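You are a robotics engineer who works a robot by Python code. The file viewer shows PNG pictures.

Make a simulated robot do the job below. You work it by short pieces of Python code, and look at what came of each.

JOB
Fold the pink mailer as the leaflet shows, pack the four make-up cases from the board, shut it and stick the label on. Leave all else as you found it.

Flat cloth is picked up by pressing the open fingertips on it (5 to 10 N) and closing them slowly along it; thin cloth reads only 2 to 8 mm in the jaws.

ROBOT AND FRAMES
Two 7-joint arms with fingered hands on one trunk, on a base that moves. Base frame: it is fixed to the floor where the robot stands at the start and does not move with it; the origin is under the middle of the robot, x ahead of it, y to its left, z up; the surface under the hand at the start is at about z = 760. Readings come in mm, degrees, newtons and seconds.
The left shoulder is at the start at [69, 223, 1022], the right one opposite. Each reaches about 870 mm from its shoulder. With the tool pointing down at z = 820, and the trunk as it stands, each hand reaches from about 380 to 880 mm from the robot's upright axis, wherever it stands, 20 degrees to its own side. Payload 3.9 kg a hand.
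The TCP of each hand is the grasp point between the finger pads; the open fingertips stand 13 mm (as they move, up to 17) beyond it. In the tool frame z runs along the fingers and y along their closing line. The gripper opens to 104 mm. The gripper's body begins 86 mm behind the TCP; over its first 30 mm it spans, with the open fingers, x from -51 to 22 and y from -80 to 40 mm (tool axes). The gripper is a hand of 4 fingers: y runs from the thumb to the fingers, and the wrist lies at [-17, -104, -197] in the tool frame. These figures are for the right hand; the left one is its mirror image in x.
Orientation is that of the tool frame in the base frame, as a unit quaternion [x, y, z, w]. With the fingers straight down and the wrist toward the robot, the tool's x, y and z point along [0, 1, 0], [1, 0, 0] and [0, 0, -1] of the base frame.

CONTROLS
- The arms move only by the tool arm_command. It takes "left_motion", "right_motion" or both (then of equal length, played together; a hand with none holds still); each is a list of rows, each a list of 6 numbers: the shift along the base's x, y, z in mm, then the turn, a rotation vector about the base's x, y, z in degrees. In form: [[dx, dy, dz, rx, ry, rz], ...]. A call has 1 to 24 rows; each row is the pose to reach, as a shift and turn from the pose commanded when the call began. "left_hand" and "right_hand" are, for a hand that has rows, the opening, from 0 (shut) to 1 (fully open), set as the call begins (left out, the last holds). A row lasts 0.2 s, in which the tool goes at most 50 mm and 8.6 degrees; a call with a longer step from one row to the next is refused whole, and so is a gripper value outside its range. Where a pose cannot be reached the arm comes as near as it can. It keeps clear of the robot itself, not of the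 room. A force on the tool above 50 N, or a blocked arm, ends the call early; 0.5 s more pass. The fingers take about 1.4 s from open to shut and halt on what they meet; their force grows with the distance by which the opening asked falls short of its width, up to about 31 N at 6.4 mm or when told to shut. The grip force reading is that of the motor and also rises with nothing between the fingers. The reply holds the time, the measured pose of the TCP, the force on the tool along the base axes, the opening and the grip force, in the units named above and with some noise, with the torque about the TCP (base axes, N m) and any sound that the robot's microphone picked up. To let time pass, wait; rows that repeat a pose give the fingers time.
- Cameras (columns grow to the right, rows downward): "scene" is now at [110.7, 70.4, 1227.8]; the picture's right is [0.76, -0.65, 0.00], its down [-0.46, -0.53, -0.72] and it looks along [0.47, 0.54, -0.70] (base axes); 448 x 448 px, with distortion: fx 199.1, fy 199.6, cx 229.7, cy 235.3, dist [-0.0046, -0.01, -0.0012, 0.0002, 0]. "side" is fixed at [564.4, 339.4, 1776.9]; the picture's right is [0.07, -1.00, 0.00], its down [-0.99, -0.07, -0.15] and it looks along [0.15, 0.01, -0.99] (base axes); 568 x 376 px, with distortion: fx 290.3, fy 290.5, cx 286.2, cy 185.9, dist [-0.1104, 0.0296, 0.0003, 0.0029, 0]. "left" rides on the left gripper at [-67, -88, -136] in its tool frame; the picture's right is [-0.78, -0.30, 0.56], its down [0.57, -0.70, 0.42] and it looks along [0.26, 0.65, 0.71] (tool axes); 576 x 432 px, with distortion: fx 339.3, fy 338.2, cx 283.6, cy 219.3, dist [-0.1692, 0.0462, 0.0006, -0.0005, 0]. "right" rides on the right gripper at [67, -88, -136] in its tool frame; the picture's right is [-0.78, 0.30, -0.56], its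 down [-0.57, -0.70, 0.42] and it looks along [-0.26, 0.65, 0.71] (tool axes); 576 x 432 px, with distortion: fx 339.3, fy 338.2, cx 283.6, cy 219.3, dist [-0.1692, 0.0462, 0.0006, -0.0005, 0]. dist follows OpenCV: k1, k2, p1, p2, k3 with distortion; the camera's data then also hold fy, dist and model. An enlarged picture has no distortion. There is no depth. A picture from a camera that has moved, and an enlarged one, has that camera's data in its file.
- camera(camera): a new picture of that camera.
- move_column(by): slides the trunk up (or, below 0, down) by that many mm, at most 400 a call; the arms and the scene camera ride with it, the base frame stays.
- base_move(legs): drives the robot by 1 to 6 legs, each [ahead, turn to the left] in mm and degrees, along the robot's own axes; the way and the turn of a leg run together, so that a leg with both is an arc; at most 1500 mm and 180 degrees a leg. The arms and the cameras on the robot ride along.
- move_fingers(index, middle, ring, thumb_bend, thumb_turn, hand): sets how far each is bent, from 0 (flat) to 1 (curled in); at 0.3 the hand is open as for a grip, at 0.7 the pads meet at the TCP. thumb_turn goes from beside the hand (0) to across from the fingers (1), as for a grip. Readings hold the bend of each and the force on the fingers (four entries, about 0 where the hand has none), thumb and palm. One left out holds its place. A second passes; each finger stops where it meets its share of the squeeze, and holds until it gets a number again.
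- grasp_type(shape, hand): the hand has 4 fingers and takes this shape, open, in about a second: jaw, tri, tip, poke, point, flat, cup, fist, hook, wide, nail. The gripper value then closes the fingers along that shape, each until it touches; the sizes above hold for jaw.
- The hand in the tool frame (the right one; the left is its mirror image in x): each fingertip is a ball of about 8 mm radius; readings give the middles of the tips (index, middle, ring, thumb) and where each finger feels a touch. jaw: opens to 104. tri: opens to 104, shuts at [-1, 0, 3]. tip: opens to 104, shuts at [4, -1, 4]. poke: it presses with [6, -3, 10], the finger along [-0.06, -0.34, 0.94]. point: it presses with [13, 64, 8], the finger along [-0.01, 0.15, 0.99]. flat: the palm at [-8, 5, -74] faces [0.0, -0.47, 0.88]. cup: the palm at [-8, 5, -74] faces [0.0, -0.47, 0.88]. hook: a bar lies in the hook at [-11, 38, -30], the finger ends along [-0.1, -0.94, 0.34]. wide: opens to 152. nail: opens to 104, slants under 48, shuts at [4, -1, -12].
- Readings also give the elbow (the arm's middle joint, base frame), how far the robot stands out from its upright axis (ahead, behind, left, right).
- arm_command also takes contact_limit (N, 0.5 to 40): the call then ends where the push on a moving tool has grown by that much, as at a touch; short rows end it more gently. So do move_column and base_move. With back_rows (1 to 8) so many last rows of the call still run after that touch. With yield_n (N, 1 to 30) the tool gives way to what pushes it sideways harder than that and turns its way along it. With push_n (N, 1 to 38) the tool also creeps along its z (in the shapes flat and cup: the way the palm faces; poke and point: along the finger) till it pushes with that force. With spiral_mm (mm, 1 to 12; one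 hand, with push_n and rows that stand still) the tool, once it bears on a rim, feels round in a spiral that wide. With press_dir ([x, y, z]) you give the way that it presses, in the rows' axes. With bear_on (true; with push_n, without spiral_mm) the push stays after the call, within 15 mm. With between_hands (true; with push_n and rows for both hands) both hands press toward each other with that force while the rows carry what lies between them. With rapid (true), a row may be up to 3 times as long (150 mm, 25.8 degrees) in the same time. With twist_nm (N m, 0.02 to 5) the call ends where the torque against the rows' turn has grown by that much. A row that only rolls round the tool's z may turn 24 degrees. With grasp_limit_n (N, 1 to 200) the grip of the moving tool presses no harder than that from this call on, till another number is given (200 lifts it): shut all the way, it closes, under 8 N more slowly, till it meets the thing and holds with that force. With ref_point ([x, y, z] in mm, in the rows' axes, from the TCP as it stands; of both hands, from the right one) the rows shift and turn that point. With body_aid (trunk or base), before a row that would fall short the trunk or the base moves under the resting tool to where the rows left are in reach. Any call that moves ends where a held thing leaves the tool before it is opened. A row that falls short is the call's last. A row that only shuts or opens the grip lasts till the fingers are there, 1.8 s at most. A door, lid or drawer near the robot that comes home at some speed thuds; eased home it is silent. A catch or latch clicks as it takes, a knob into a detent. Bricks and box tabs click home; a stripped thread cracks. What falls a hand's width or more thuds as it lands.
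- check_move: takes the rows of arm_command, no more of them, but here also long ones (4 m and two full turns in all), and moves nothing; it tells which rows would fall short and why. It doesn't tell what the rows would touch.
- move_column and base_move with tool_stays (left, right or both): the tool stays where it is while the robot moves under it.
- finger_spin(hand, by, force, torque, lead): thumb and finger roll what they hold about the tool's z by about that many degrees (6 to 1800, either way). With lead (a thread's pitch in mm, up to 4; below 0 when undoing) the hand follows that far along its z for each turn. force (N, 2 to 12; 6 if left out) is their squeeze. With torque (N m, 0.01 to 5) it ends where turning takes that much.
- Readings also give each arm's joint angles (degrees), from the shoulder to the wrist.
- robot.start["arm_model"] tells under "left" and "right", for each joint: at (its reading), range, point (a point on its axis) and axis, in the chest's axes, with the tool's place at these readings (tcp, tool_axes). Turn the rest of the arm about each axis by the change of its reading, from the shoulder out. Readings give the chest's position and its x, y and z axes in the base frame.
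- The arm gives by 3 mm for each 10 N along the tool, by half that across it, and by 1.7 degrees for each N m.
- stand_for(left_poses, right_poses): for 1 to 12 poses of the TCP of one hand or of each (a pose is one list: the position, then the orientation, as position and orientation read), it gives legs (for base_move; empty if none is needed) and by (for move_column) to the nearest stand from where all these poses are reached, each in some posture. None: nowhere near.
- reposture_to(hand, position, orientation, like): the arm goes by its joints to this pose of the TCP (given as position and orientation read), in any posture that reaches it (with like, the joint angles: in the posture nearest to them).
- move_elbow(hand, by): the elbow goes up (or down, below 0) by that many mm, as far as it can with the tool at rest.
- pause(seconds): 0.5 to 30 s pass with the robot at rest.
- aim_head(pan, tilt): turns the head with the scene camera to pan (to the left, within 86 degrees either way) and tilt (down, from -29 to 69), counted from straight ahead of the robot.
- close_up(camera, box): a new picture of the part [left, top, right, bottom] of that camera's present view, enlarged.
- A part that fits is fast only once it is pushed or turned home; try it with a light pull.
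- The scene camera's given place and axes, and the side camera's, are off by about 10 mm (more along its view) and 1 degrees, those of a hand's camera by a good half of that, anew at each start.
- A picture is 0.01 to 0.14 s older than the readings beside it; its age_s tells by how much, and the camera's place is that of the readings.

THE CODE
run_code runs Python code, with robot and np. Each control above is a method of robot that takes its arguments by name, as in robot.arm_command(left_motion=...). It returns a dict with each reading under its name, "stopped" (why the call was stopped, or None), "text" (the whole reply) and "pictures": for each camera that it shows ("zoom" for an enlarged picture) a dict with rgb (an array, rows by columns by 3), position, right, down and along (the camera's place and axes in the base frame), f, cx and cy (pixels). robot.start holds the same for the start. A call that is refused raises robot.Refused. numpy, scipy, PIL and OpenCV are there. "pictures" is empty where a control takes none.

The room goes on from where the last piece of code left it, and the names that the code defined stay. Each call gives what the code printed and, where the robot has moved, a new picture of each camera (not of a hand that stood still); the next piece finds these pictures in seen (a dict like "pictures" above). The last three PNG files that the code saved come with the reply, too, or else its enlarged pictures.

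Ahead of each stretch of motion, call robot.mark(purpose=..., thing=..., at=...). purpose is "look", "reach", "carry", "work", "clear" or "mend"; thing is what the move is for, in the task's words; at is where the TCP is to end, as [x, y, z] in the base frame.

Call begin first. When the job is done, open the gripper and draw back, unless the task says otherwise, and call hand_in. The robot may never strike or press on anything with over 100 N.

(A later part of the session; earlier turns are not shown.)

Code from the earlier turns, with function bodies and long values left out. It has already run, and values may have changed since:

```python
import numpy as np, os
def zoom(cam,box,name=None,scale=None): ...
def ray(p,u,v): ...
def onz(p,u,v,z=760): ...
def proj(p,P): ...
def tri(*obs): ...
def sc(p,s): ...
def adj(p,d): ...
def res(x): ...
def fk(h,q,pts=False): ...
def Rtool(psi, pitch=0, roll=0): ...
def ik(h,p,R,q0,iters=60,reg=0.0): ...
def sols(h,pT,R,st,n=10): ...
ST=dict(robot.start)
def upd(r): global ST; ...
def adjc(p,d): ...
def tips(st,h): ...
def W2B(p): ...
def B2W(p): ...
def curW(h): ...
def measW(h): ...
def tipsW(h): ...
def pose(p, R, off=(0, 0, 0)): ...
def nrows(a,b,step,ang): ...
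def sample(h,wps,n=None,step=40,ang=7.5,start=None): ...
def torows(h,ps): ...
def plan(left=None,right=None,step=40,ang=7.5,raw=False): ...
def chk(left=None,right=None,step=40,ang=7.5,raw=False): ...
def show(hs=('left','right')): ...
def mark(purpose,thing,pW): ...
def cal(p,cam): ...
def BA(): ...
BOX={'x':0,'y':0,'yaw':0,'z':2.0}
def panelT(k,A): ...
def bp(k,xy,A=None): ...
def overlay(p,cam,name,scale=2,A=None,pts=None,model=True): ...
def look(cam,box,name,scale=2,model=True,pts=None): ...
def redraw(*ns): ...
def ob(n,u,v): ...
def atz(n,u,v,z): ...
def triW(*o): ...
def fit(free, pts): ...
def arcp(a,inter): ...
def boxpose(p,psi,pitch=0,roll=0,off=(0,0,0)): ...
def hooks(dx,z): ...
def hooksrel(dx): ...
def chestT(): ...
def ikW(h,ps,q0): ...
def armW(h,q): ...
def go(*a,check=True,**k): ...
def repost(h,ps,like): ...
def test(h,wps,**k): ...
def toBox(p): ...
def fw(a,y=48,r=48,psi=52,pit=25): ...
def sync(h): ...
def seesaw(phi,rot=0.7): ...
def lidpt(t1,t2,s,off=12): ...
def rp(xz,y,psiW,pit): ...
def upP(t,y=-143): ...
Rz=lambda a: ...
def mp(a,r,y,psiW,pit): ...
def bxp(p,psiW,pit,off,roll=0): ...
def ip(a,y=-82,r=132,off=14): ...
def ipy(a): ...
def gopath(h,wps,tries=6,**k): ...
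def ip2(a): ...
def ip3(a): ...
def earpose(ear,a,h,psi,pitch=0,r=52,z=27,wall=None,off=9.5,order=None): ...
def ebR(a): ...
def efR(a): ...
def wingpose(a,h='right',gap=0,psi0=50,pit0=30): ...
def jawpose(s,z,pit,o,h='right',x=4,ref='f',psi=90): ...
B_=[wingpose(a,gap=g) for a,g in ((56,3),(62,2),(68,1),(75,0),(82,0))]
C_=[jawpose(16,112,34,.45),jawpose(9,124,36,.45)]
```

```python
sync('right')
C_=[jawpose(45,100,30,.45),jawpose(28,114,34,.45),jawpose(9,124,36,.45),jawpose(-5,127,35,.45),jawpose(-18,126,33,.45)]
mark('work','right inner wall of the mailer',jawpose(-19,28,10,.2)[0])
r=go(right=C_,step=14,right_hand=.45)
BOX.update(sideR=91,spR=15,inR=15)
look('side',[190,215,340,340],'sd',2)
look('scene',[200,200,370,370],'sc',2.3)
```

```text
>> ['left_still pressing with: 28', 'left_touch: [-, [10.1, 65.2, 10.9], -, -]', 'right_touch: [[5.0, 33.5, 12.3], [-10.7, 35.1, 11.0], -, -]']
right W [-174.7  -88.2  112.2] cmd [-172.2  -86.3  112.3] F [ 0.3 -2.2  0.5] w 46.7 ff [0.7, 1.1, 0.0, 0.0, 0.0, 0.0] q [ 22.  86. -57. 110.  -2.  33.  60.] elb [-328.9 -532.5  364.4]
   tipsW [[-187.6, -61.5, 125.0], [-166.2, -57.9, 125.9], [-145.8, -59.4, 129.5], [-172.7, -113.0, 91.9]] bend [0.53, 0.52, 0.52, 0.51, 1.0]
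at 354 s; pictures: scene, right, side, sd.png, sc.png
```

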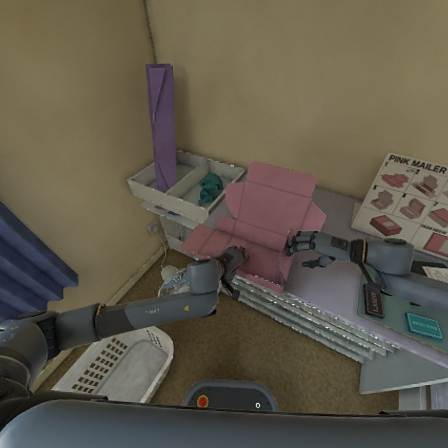

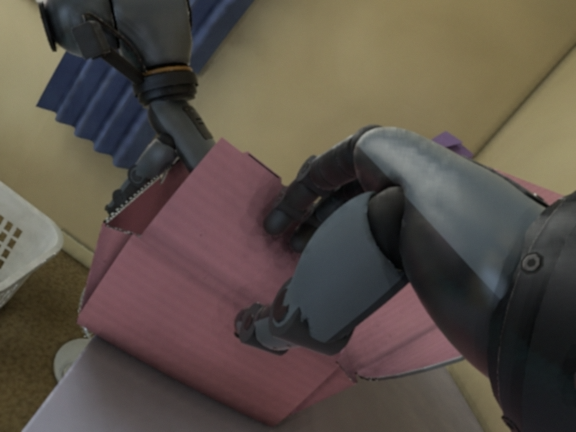

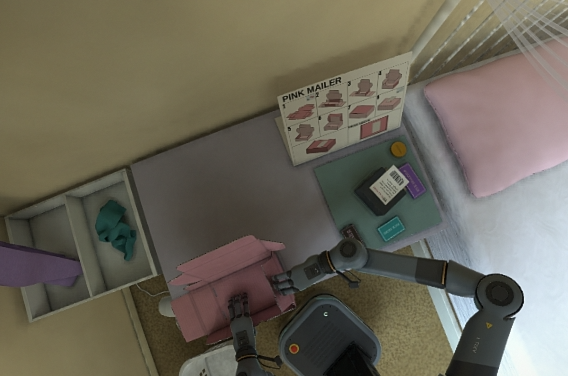

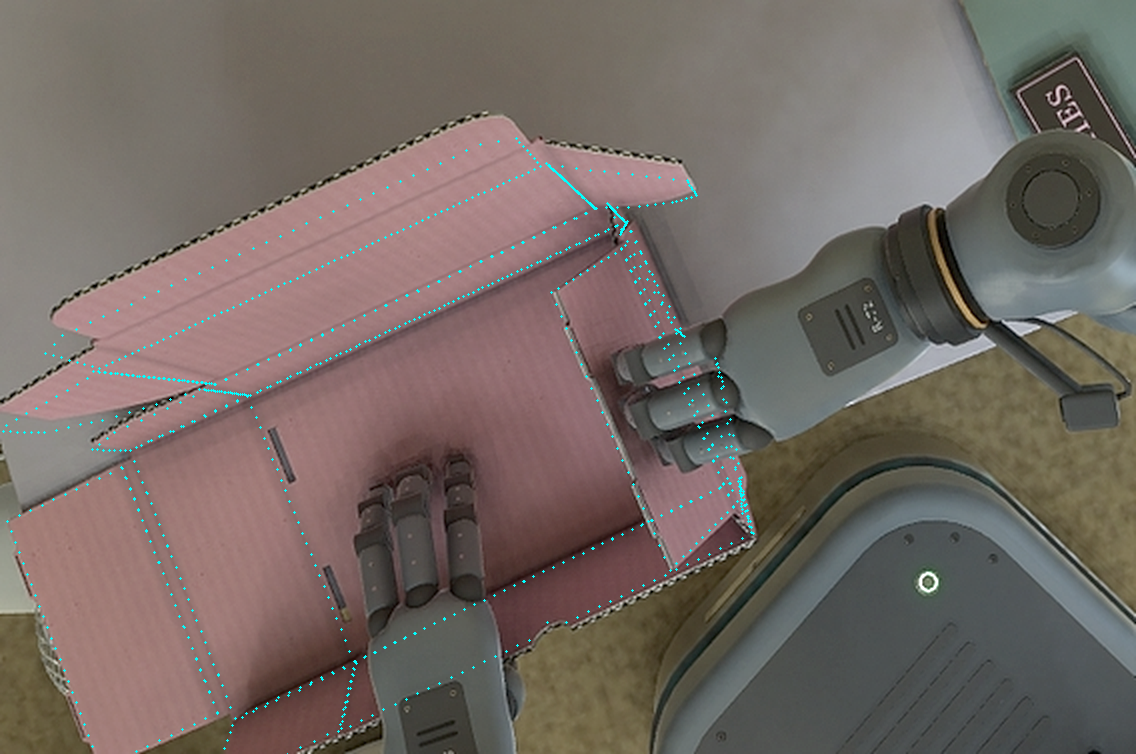

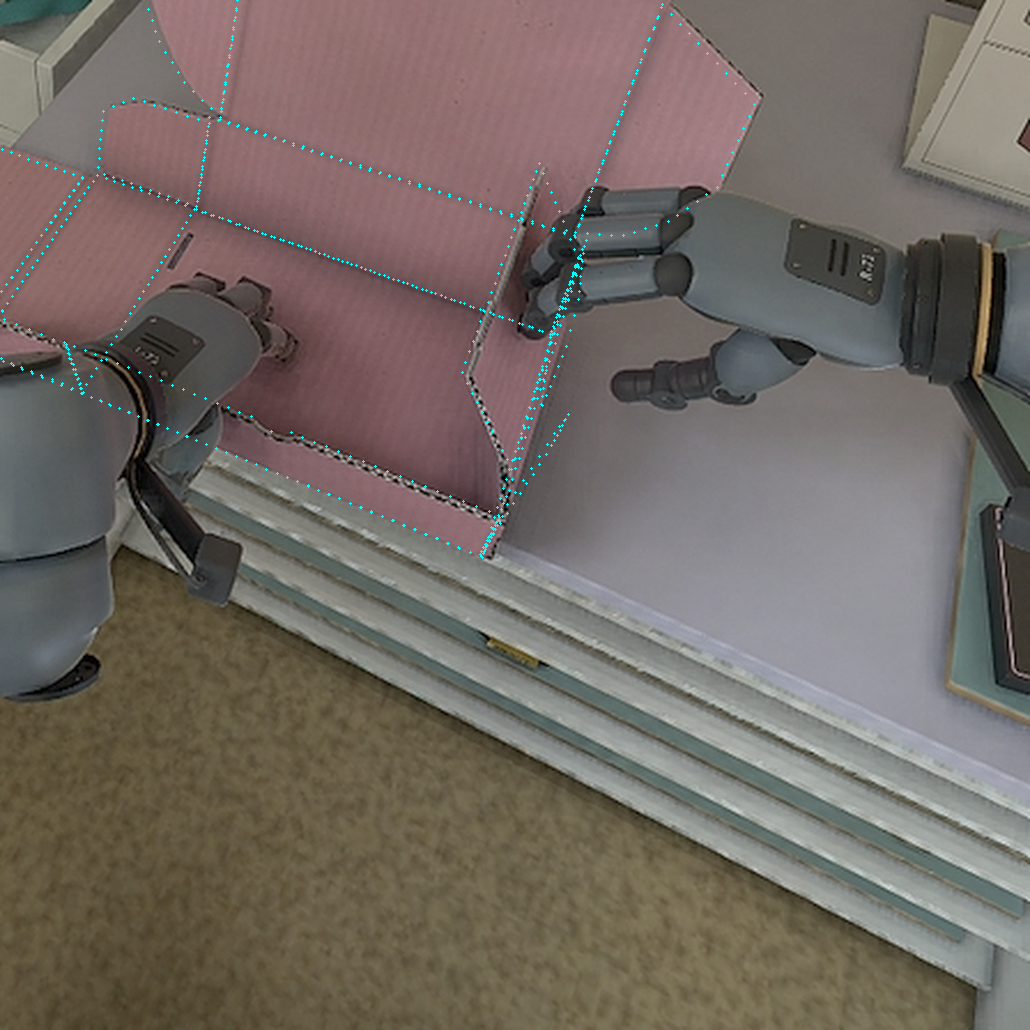

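```python
sync('right')
C_=[jawpose(-29,121,31,.45),jawpose(-39,113,28,.45),jawpose(-46,102,25,.45),jawpose(-49,90,22,.45),jawpose(-50,77,20,.45)]
r=go(right=C_,step=8)
BOX.update(sideR=90,spR=55,inR=50)
look('side',[190,215,340,340],'sd',2)
look('scene',[200,200,370,370],'sc',2.3)
print([toBox(t) for t in tipsW('right')])
```

```text
>> ['left_still pressing with: 28', 'left_touch: [-, [8.5, 65.2, 10.9], -, -]', 'right_touch: [[14.4, 33.8, 12.0], [-8.7, 27.2, 10.2], -, -]']
right W [-173.6  -55.5   81.9] cmd [-174.6  -56.8   70. ] F [-0.9 -5.1 22.4] w 48.9 ff [3.9, 18.1, 0.0, 0.1, 0.2, 0.1] q [ 41.  82. -75. 107. -20.  24.  79.] elb [-292.9 -496.8  365.7]
   tipsW [[-186.2, -24.9, 89.4], [-165.5, -27.0, 91.1], [-144.8, -24.0, 93.8], [-171.4, -83.9, 67.1]] bend [0.51, 0.54, 0.52, 0.51, 1.0]
[array([-16. , -69.6,  89.4]), array([  4.5, -73.4,  91.1]), array([ 25.4, -72.1,  93.8]), array([  -6. , -129.6,   67.1])]
at 356 s; pictures: scene, right, side, sd.png, sc.png
```

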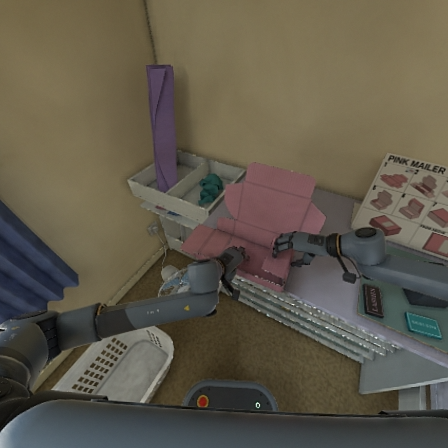

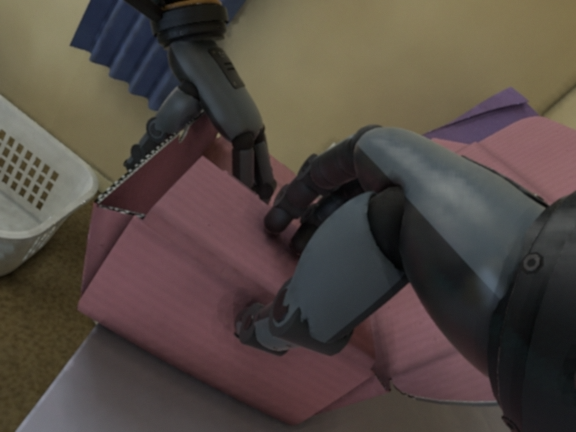

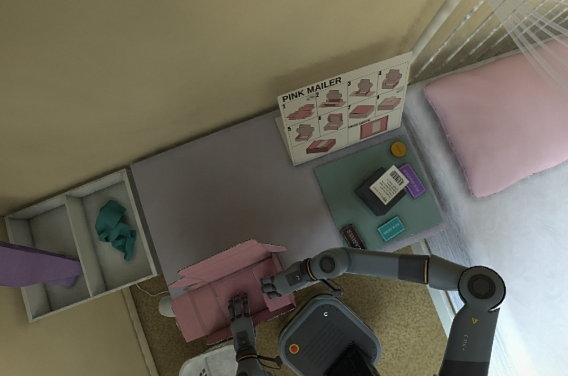

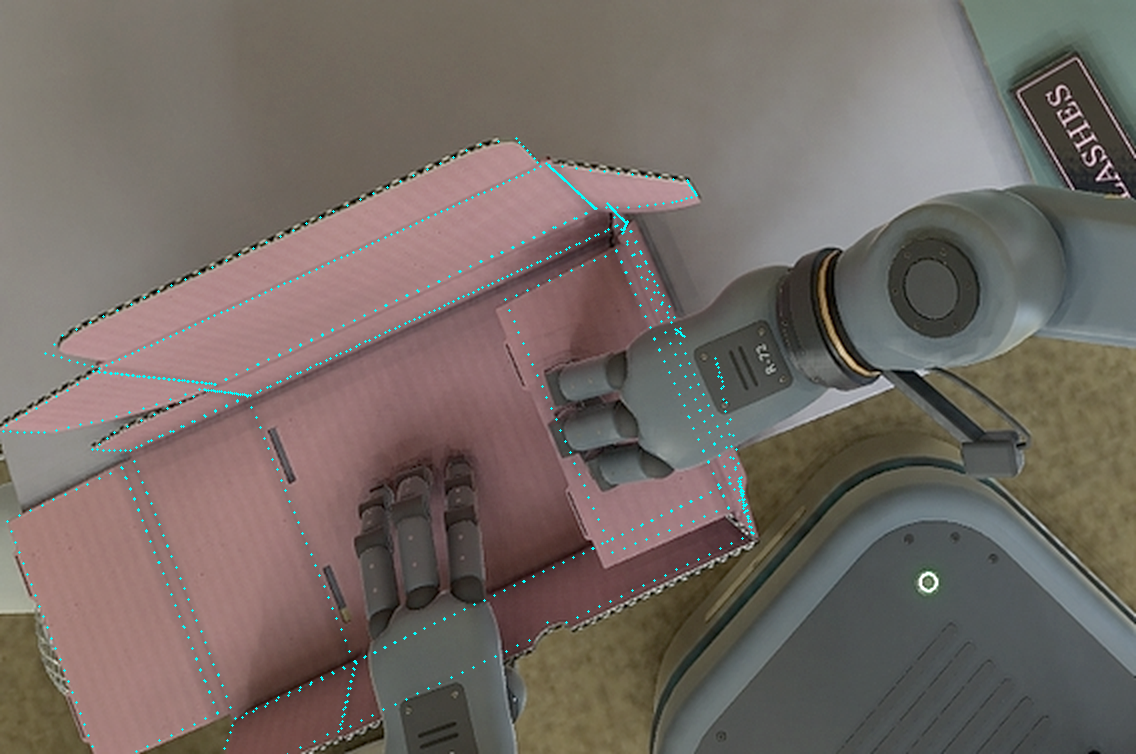

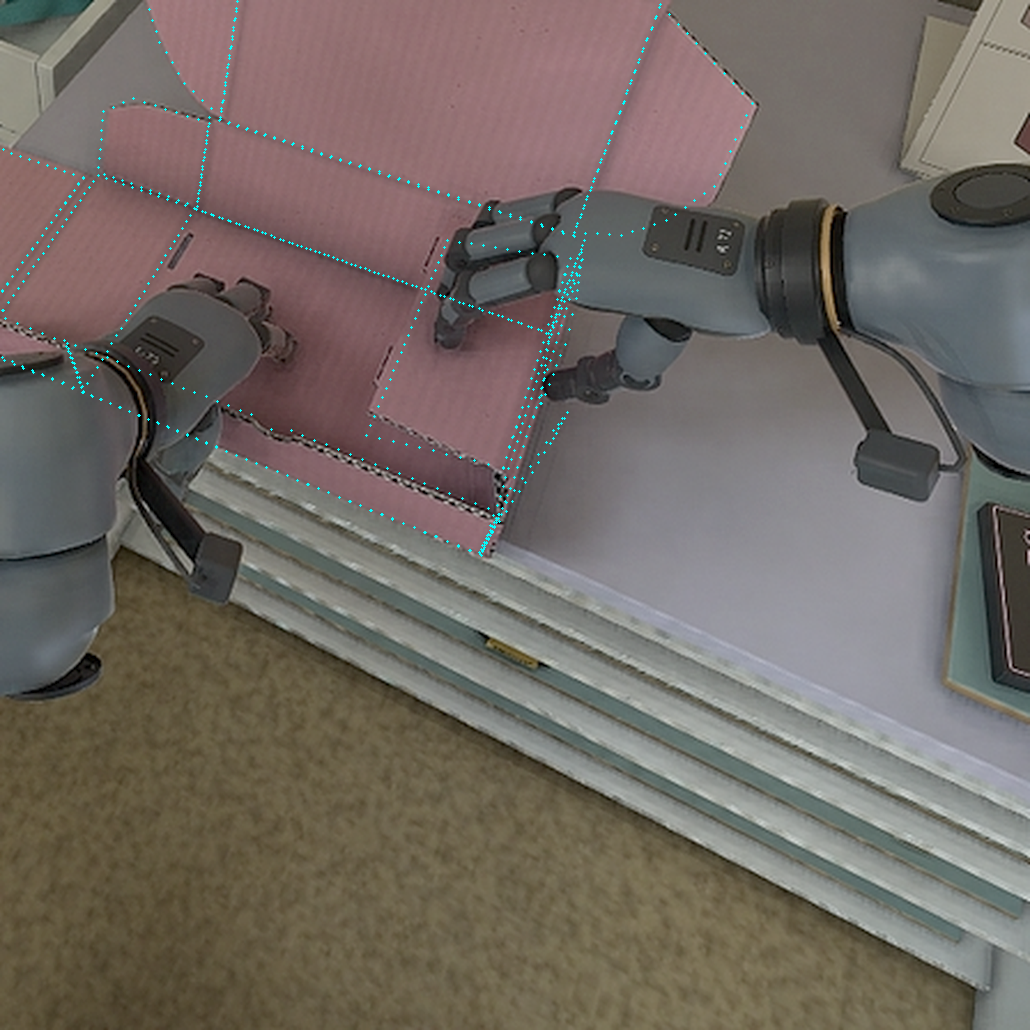

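```python
pR,RR=curW('right')
r=go(right=[(pR+np.array([0,0,9]),RR)],step=5)
look('scene',[262,255,312,305],'sc',2.2,model=False)
look('right',[40,130,240,330],'rt',2,model=False)
look('left',None,'lf',1.6,model=False)
```

```text
>> ['left_still pressing with: 28', 'left_touch: [-, [9.3, 64.4, 10.5], -, [-10.1, -17.4, -77.0]]', 'right_touch: [-, [-9.9, 27.8, 13.0], -, -]']
right W [-173.7  -55.9   84.9] cmd [-174.6  -56.8   79. ] F [-1.2 -6.3 12.9] w 45.8 ff [0.0, 13.1, 0.1, 0.1, 0.0, 0.0] q [ 42.  83. -76. 108. -20.  24.  81.] elb [-292.1 -494.   372. ]
   tipsW [[-186.2, -27.5, 91.7], [-165.2, -26.8, 92.2], [-144.8, -24.2, 96.3], [-171.6, -84.4, 70.3]] bend [0.53, 0.53, 0.52, 0.51, 1.0]
at 357 s; pictures: scene, right, side, sc.png, rt.png, lf.png
```

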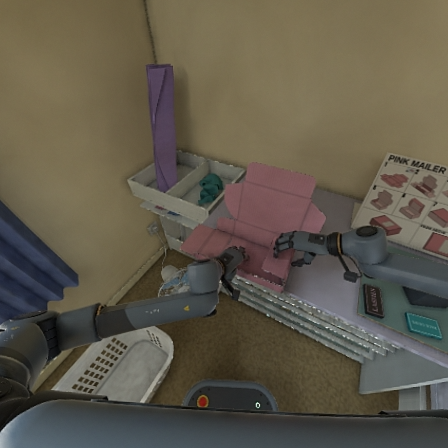

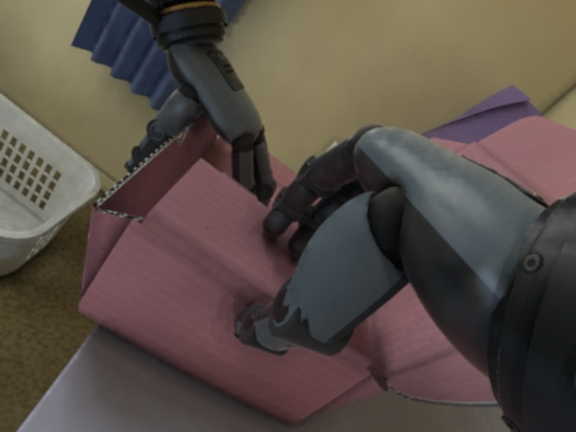

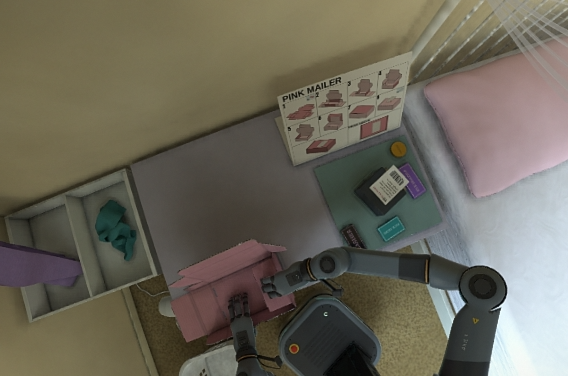

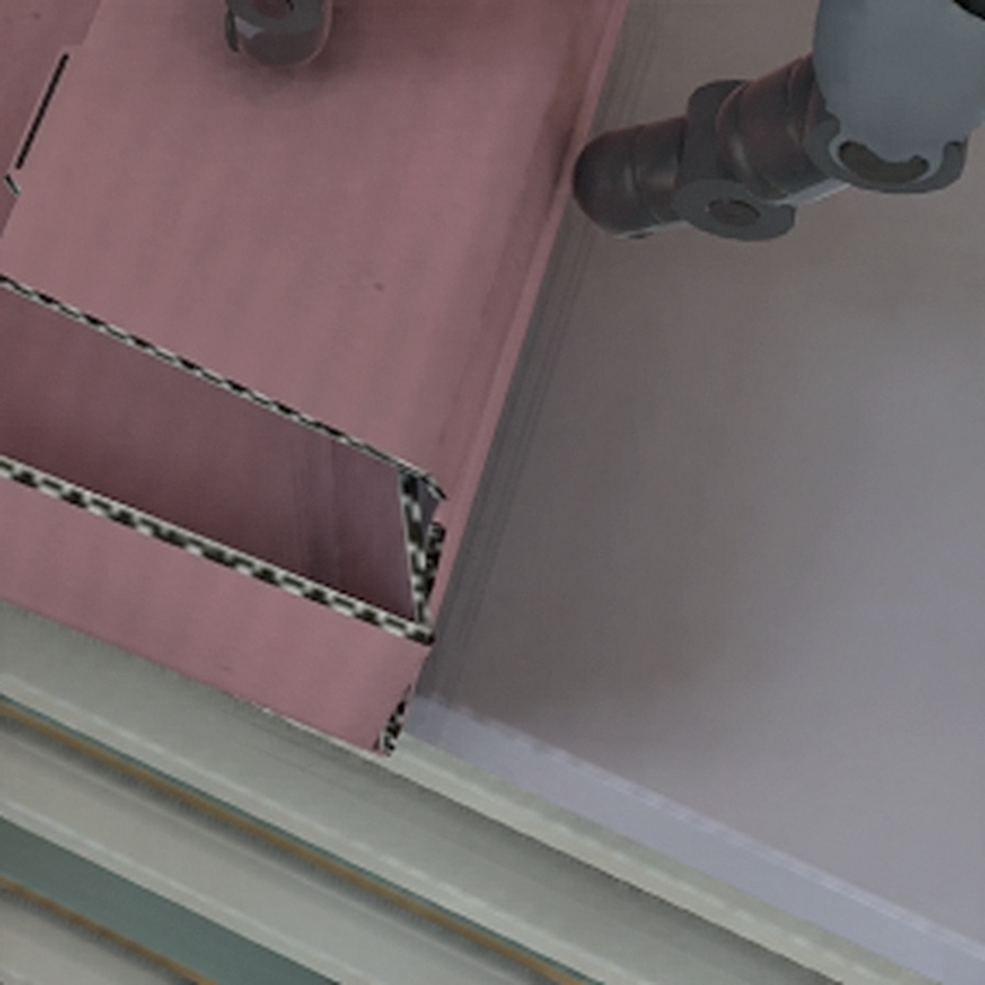

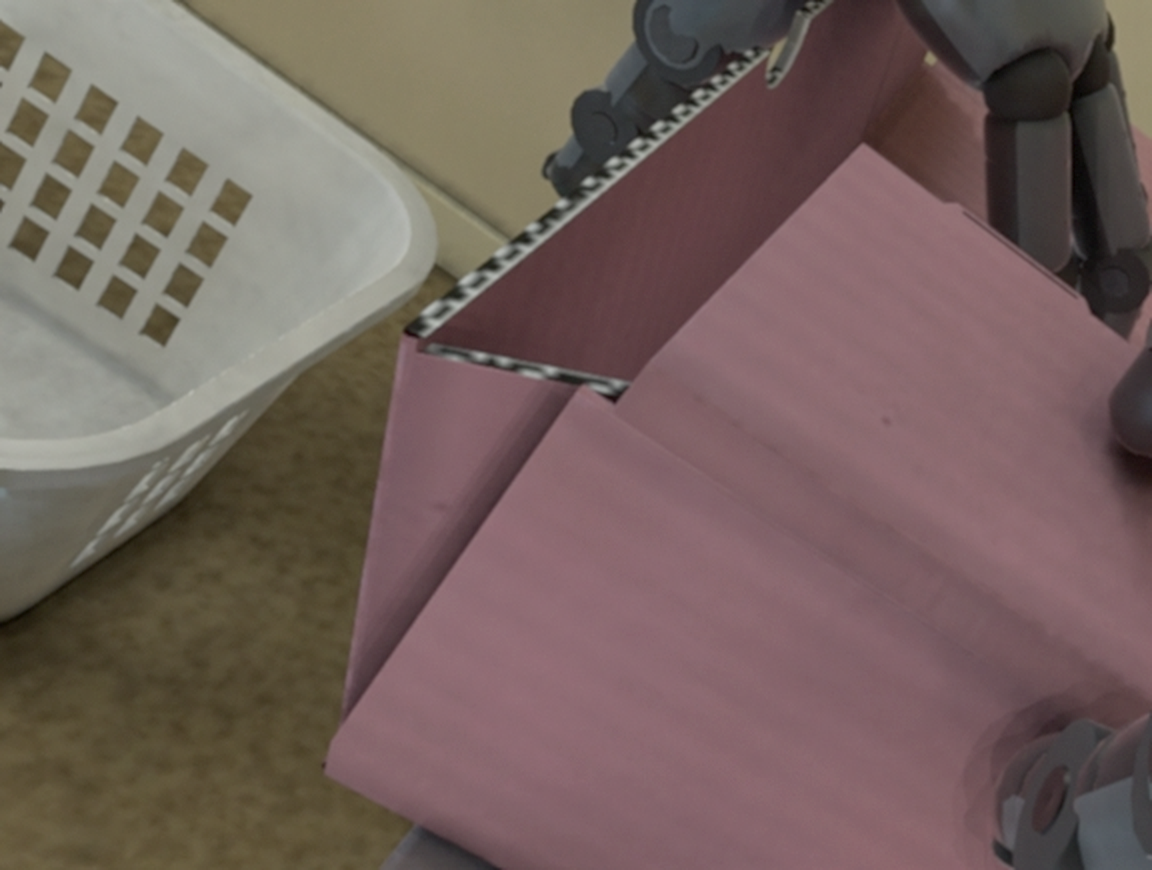

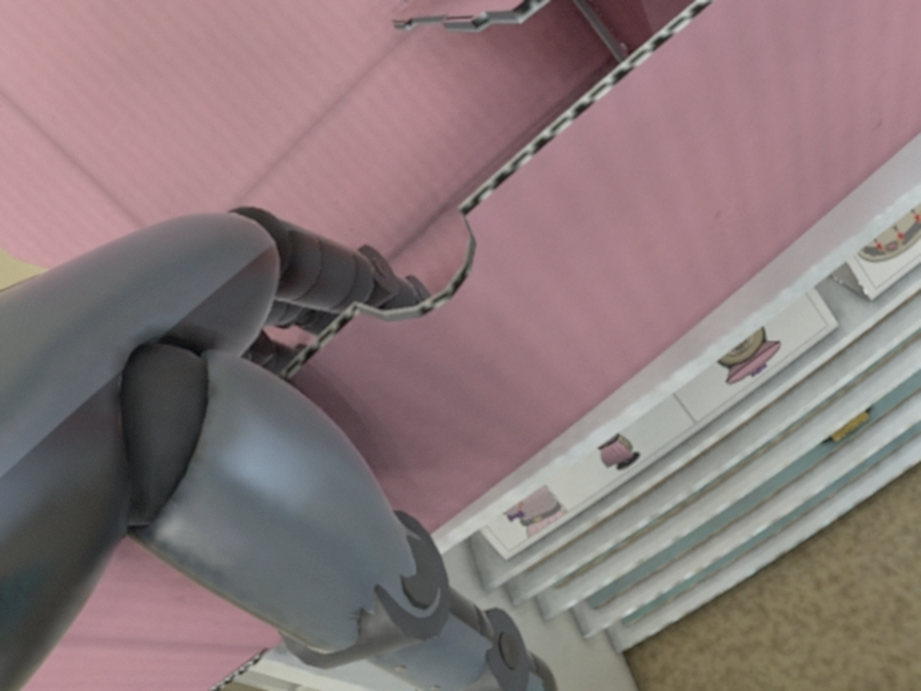

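```python
look('side',[262,250,312,283],'sd',2,model=False)
look('left',[300,0,480,135],'lf',2,model=False)
look('right',[330,250,480,420],'rt2',2,model=False)
```

```text
at 357 s; pictures: sd.png, lf.png, rt2.png
```

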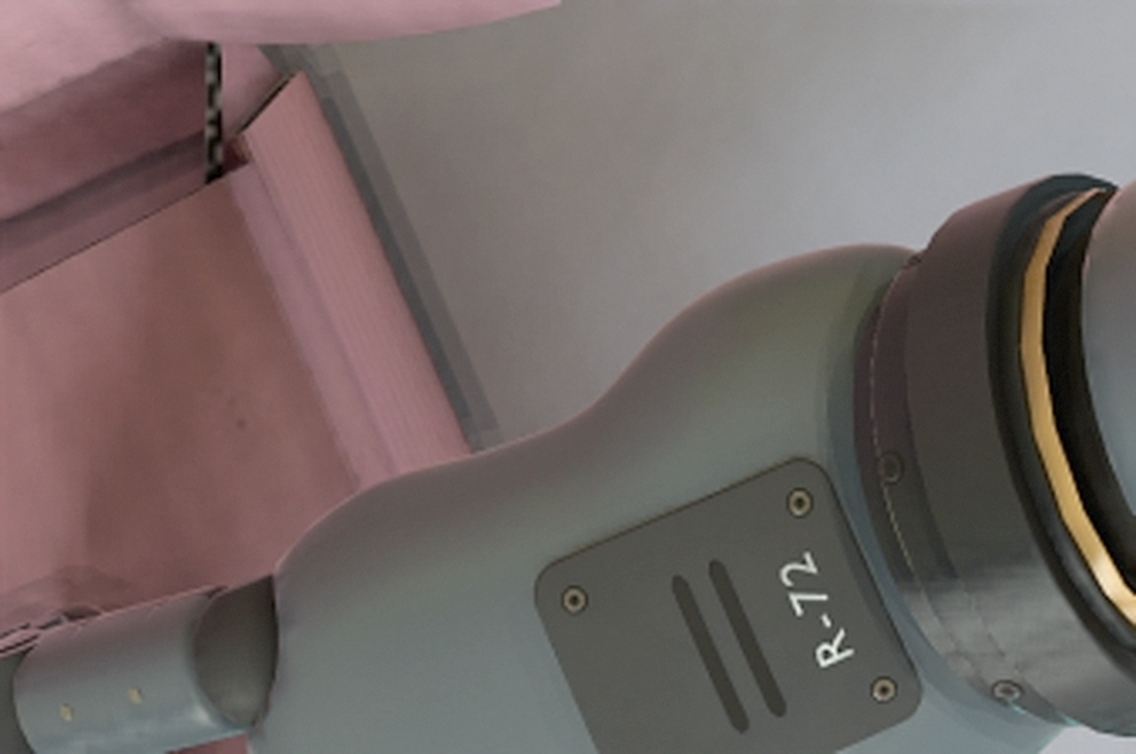

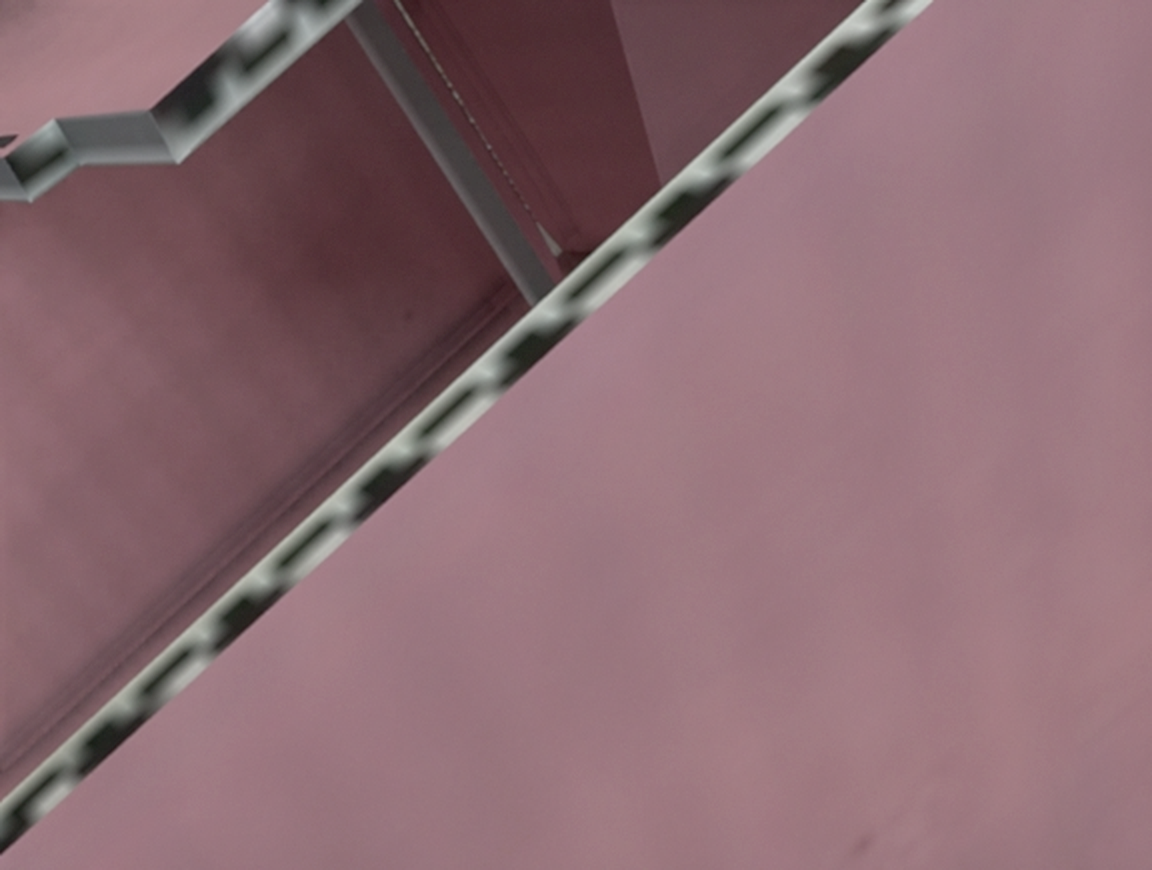

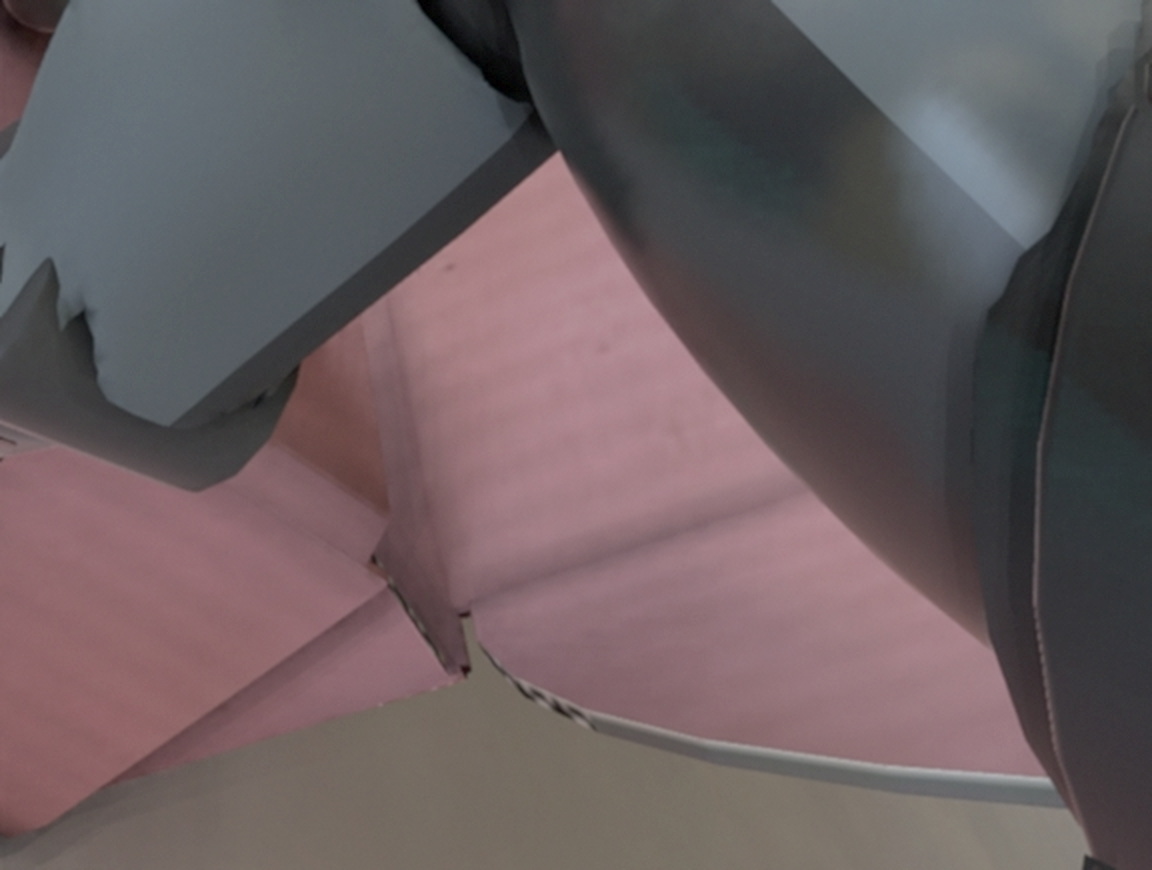

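```python
pL,RL=curW('left')
mark('reach','lid of the mailer (to hold the back wall upright)',boxpose((172,50,258),0,30,0,(11,60,4))[0])
r=go(left=[(pL+np.array([0,0,10]),RL),(pL+np.array([0,0,20]),RL)],step=10)
print(toBox(tipsW('left')[1]),toBox(tipsW('left')[3]))
fit(['back'],[('sd',213,43,'back',(153,-120))]) if False else None
look('side',[150,160,350,360],'sd',2)
```

```text
FELL SHORT left [-3.3  0.1 13.4]
>> ['left_touch: [-, [9.9, 40.9, 13.8], -, -]', 'right_touch: [-, [-9.9, 30.9, 12.9], -, -]']
left W [-248.6   82.3    8.3] cmd [-248.6   82.3    8.3] F [ 4.6 -0.  13.3] w 91.7 ff [0.0, 13.1, 0.0, 0.0, 0.0, 0.0] q [ 28.  43. -67. 116.   3. -54.  58.] elb [-670.8  298.9  196.8]
   tipsW [[-190.9, 68.5, 16.4], [-207.4, 91.8, 12.6], [-188.6, 115.8, 19.2], [-307.0, 83.8, -2.9]] bend [0.31, 0.44, 0.3, 0.29, 0.98]
[-27.5  48.5  12.6] [-127.5   48.6   -2.9]
at 358 s; pictures: scene, right, left, side, sd.png
```

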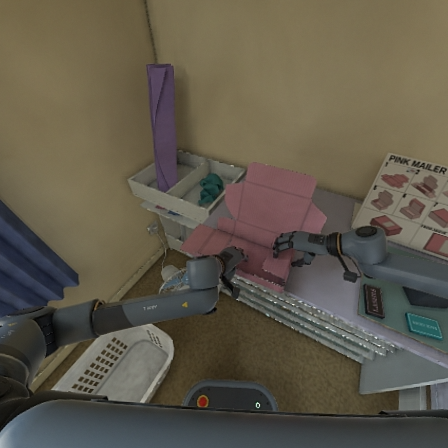

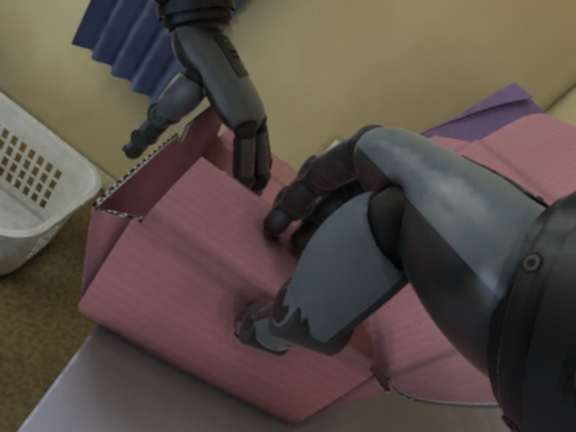

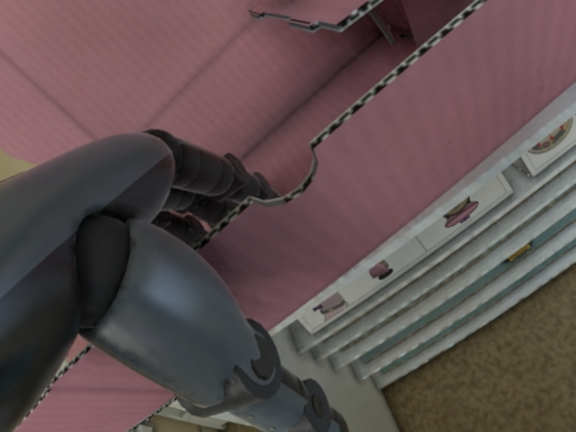

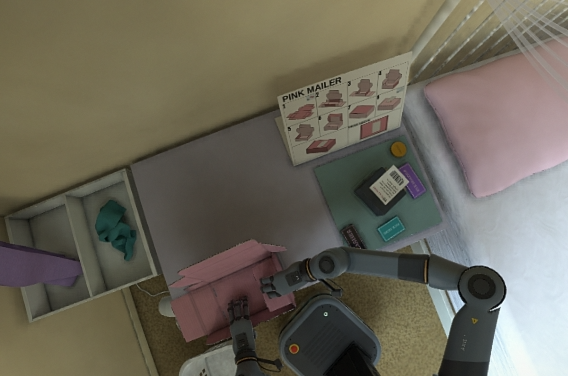

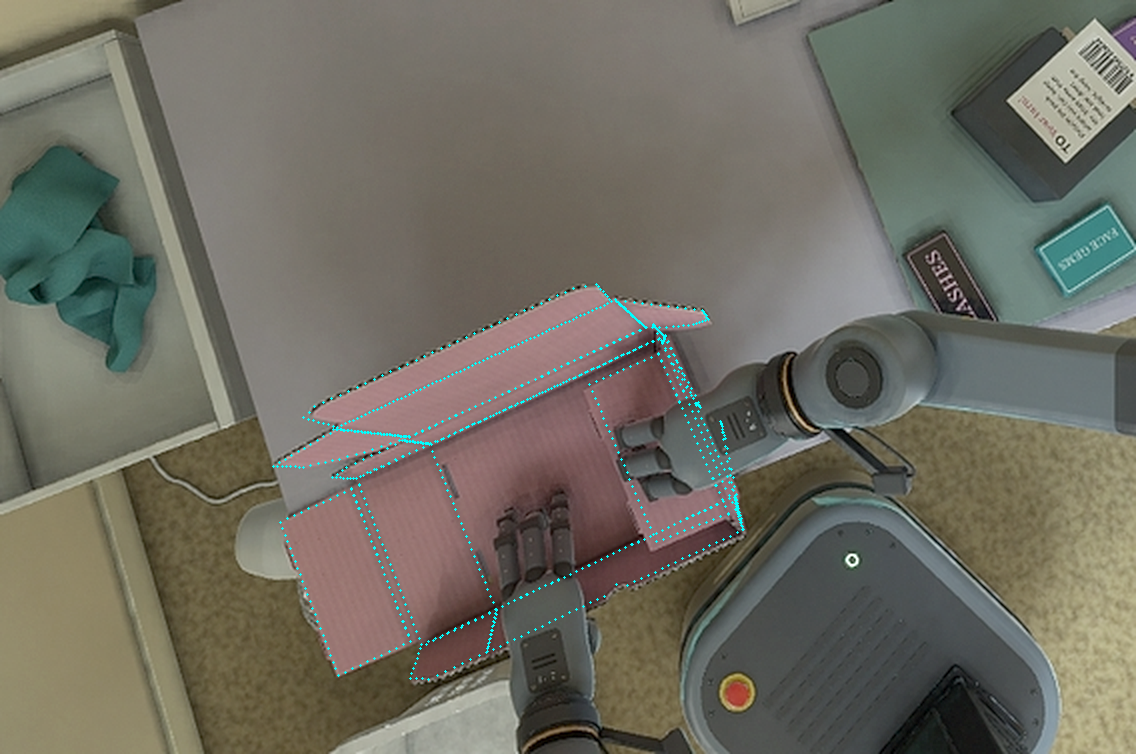

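```python
pL,RL=curW('left')
r=go(left=[(pL+np.array([4,0,10]),RL),(pL+np.array([14,1,18]),RL),(pL+np.array([24,2,22]),RL)],step=8,left_hand=1.0)
print(toBox(tipsW('left')[1]),toBox(tipsW('left')[3]))
look('side',[190,215,340,340],'sd',2)
```

```text
>> ['right_touch: [-, [-10.5, 30.9, 13.5], -, [0.1, -25.7, 5.9]]']
left W [-228.6   87.    21.2] cmd [-224.6   84.3   30.3] F [ 0.1  0.3 -0.1] w 93.1 ff [0.0, 0.0, 0.1, 0.0, 0.1, 0.0] q [ 32.  42. -66. 115.   9. -57.  56.] elb [-647.5  300.9  207.3]
   tipsW [[-170.6, 73.4, 27.3], [-167.6, 96.3, 26.3], [-168.4, 120.8, 29.8], [-287.4, 88.3, 12.1]] bend [0.31, 0.3, 0.3, 0.36, 0.98]
[12.5 49.7 26.3] [-107.6   51.5   12.1]
at 361 s; pictures: scene, right, left, side, sd.png
```

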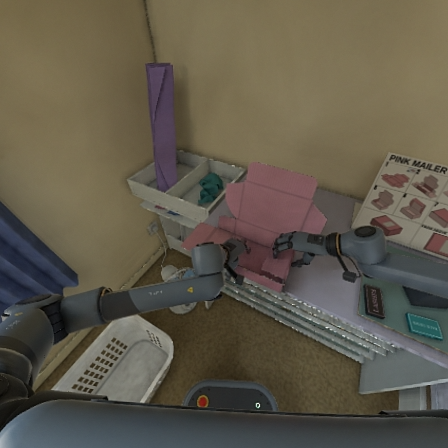

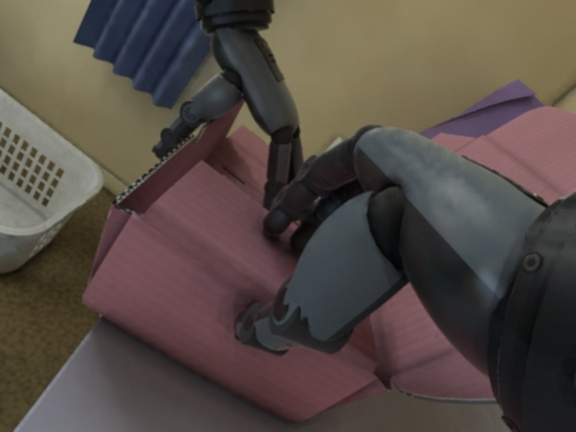

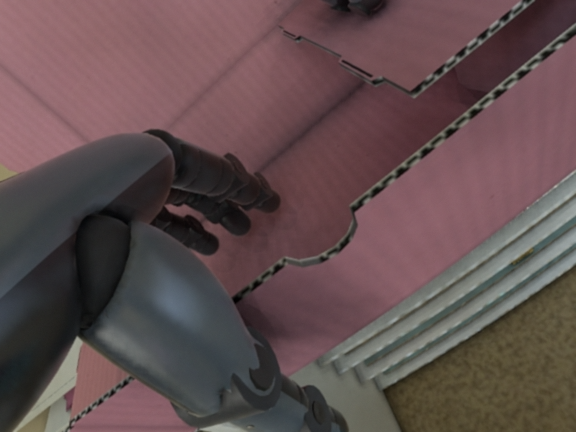

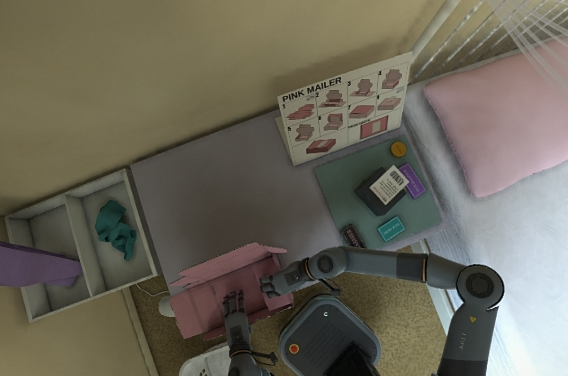

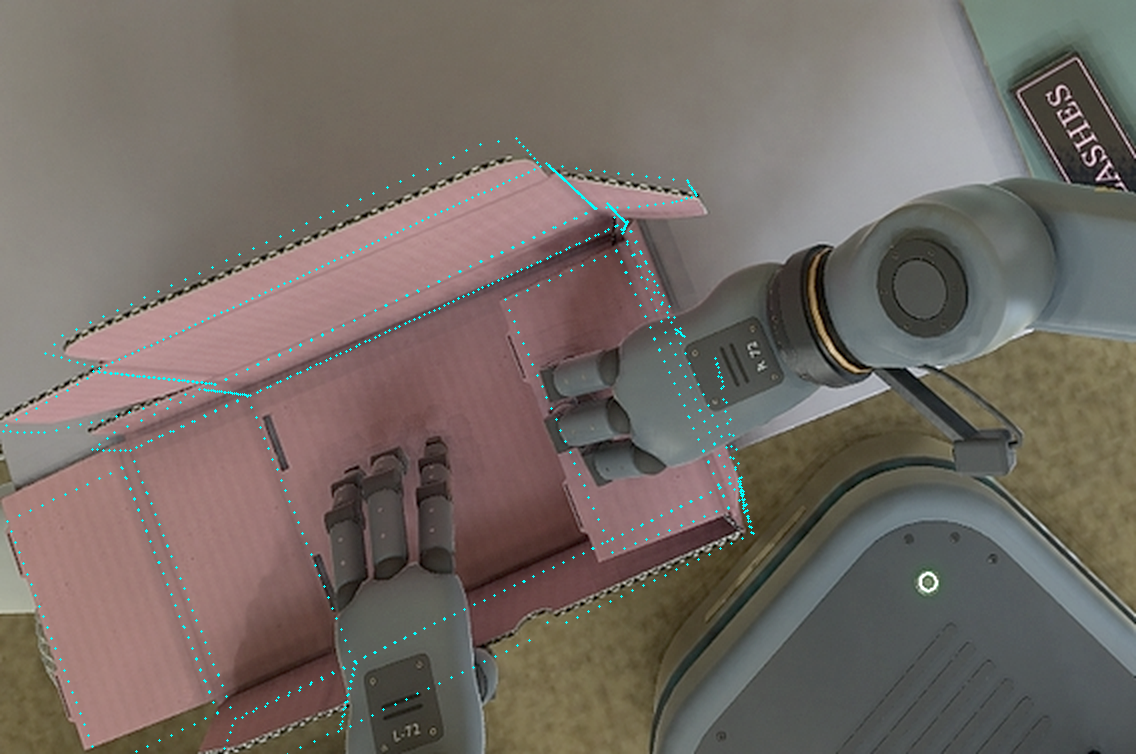

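```python
sync('left')
look('scene',[170,110,390,330],'sc',2.3,model=False)
fit(['x','y','yaw'],[('sd',4,499,'inL',(73.5,274)),('sd',86,749,'inL',(-73.5,274)),('sd',275,444,'base',(42.5,113)),('sd',636,221,'base',(80.5,-123))])
fit(['back','lid'],[('sd',88,430,'ebL',(132,195)),('sd',2,420,'lfL',(278,176)),('sd',548,171,'lid',(303,-113))])
fit(['front'],[('sd',743,536,'front',(-151,-121)),('sd',553,615,'front',(-151,-11))])
look('side',[190,215,340,340],'sd',2)
print(toBox(tipsW('left')[1]),[toBox(t) for t in tipsW('right')],ST['right_contact_force'])
```

```text
{'x': -174.1, 'y': 47.8, 'yaw': 2.5} res mm [1.4 0.4 3.8 2.1]
{'back': 75.5, 'lid': 2.0} res mm [0.7 3.3 5. ]
{'front': 82.6} res mm [0.6 0.7]
[ 8.6 48.2 26.3] [array([-14.1, -71.2,  88.3]), array([  6.3, -68.7,  88.5]), array([ 27.1, -70.4,  92.2]), array([  -2.2, -131. ,   67.3])] [1.4, -0.1, 5.8]
at 365 s; pictures: sc.png, sd.png
```

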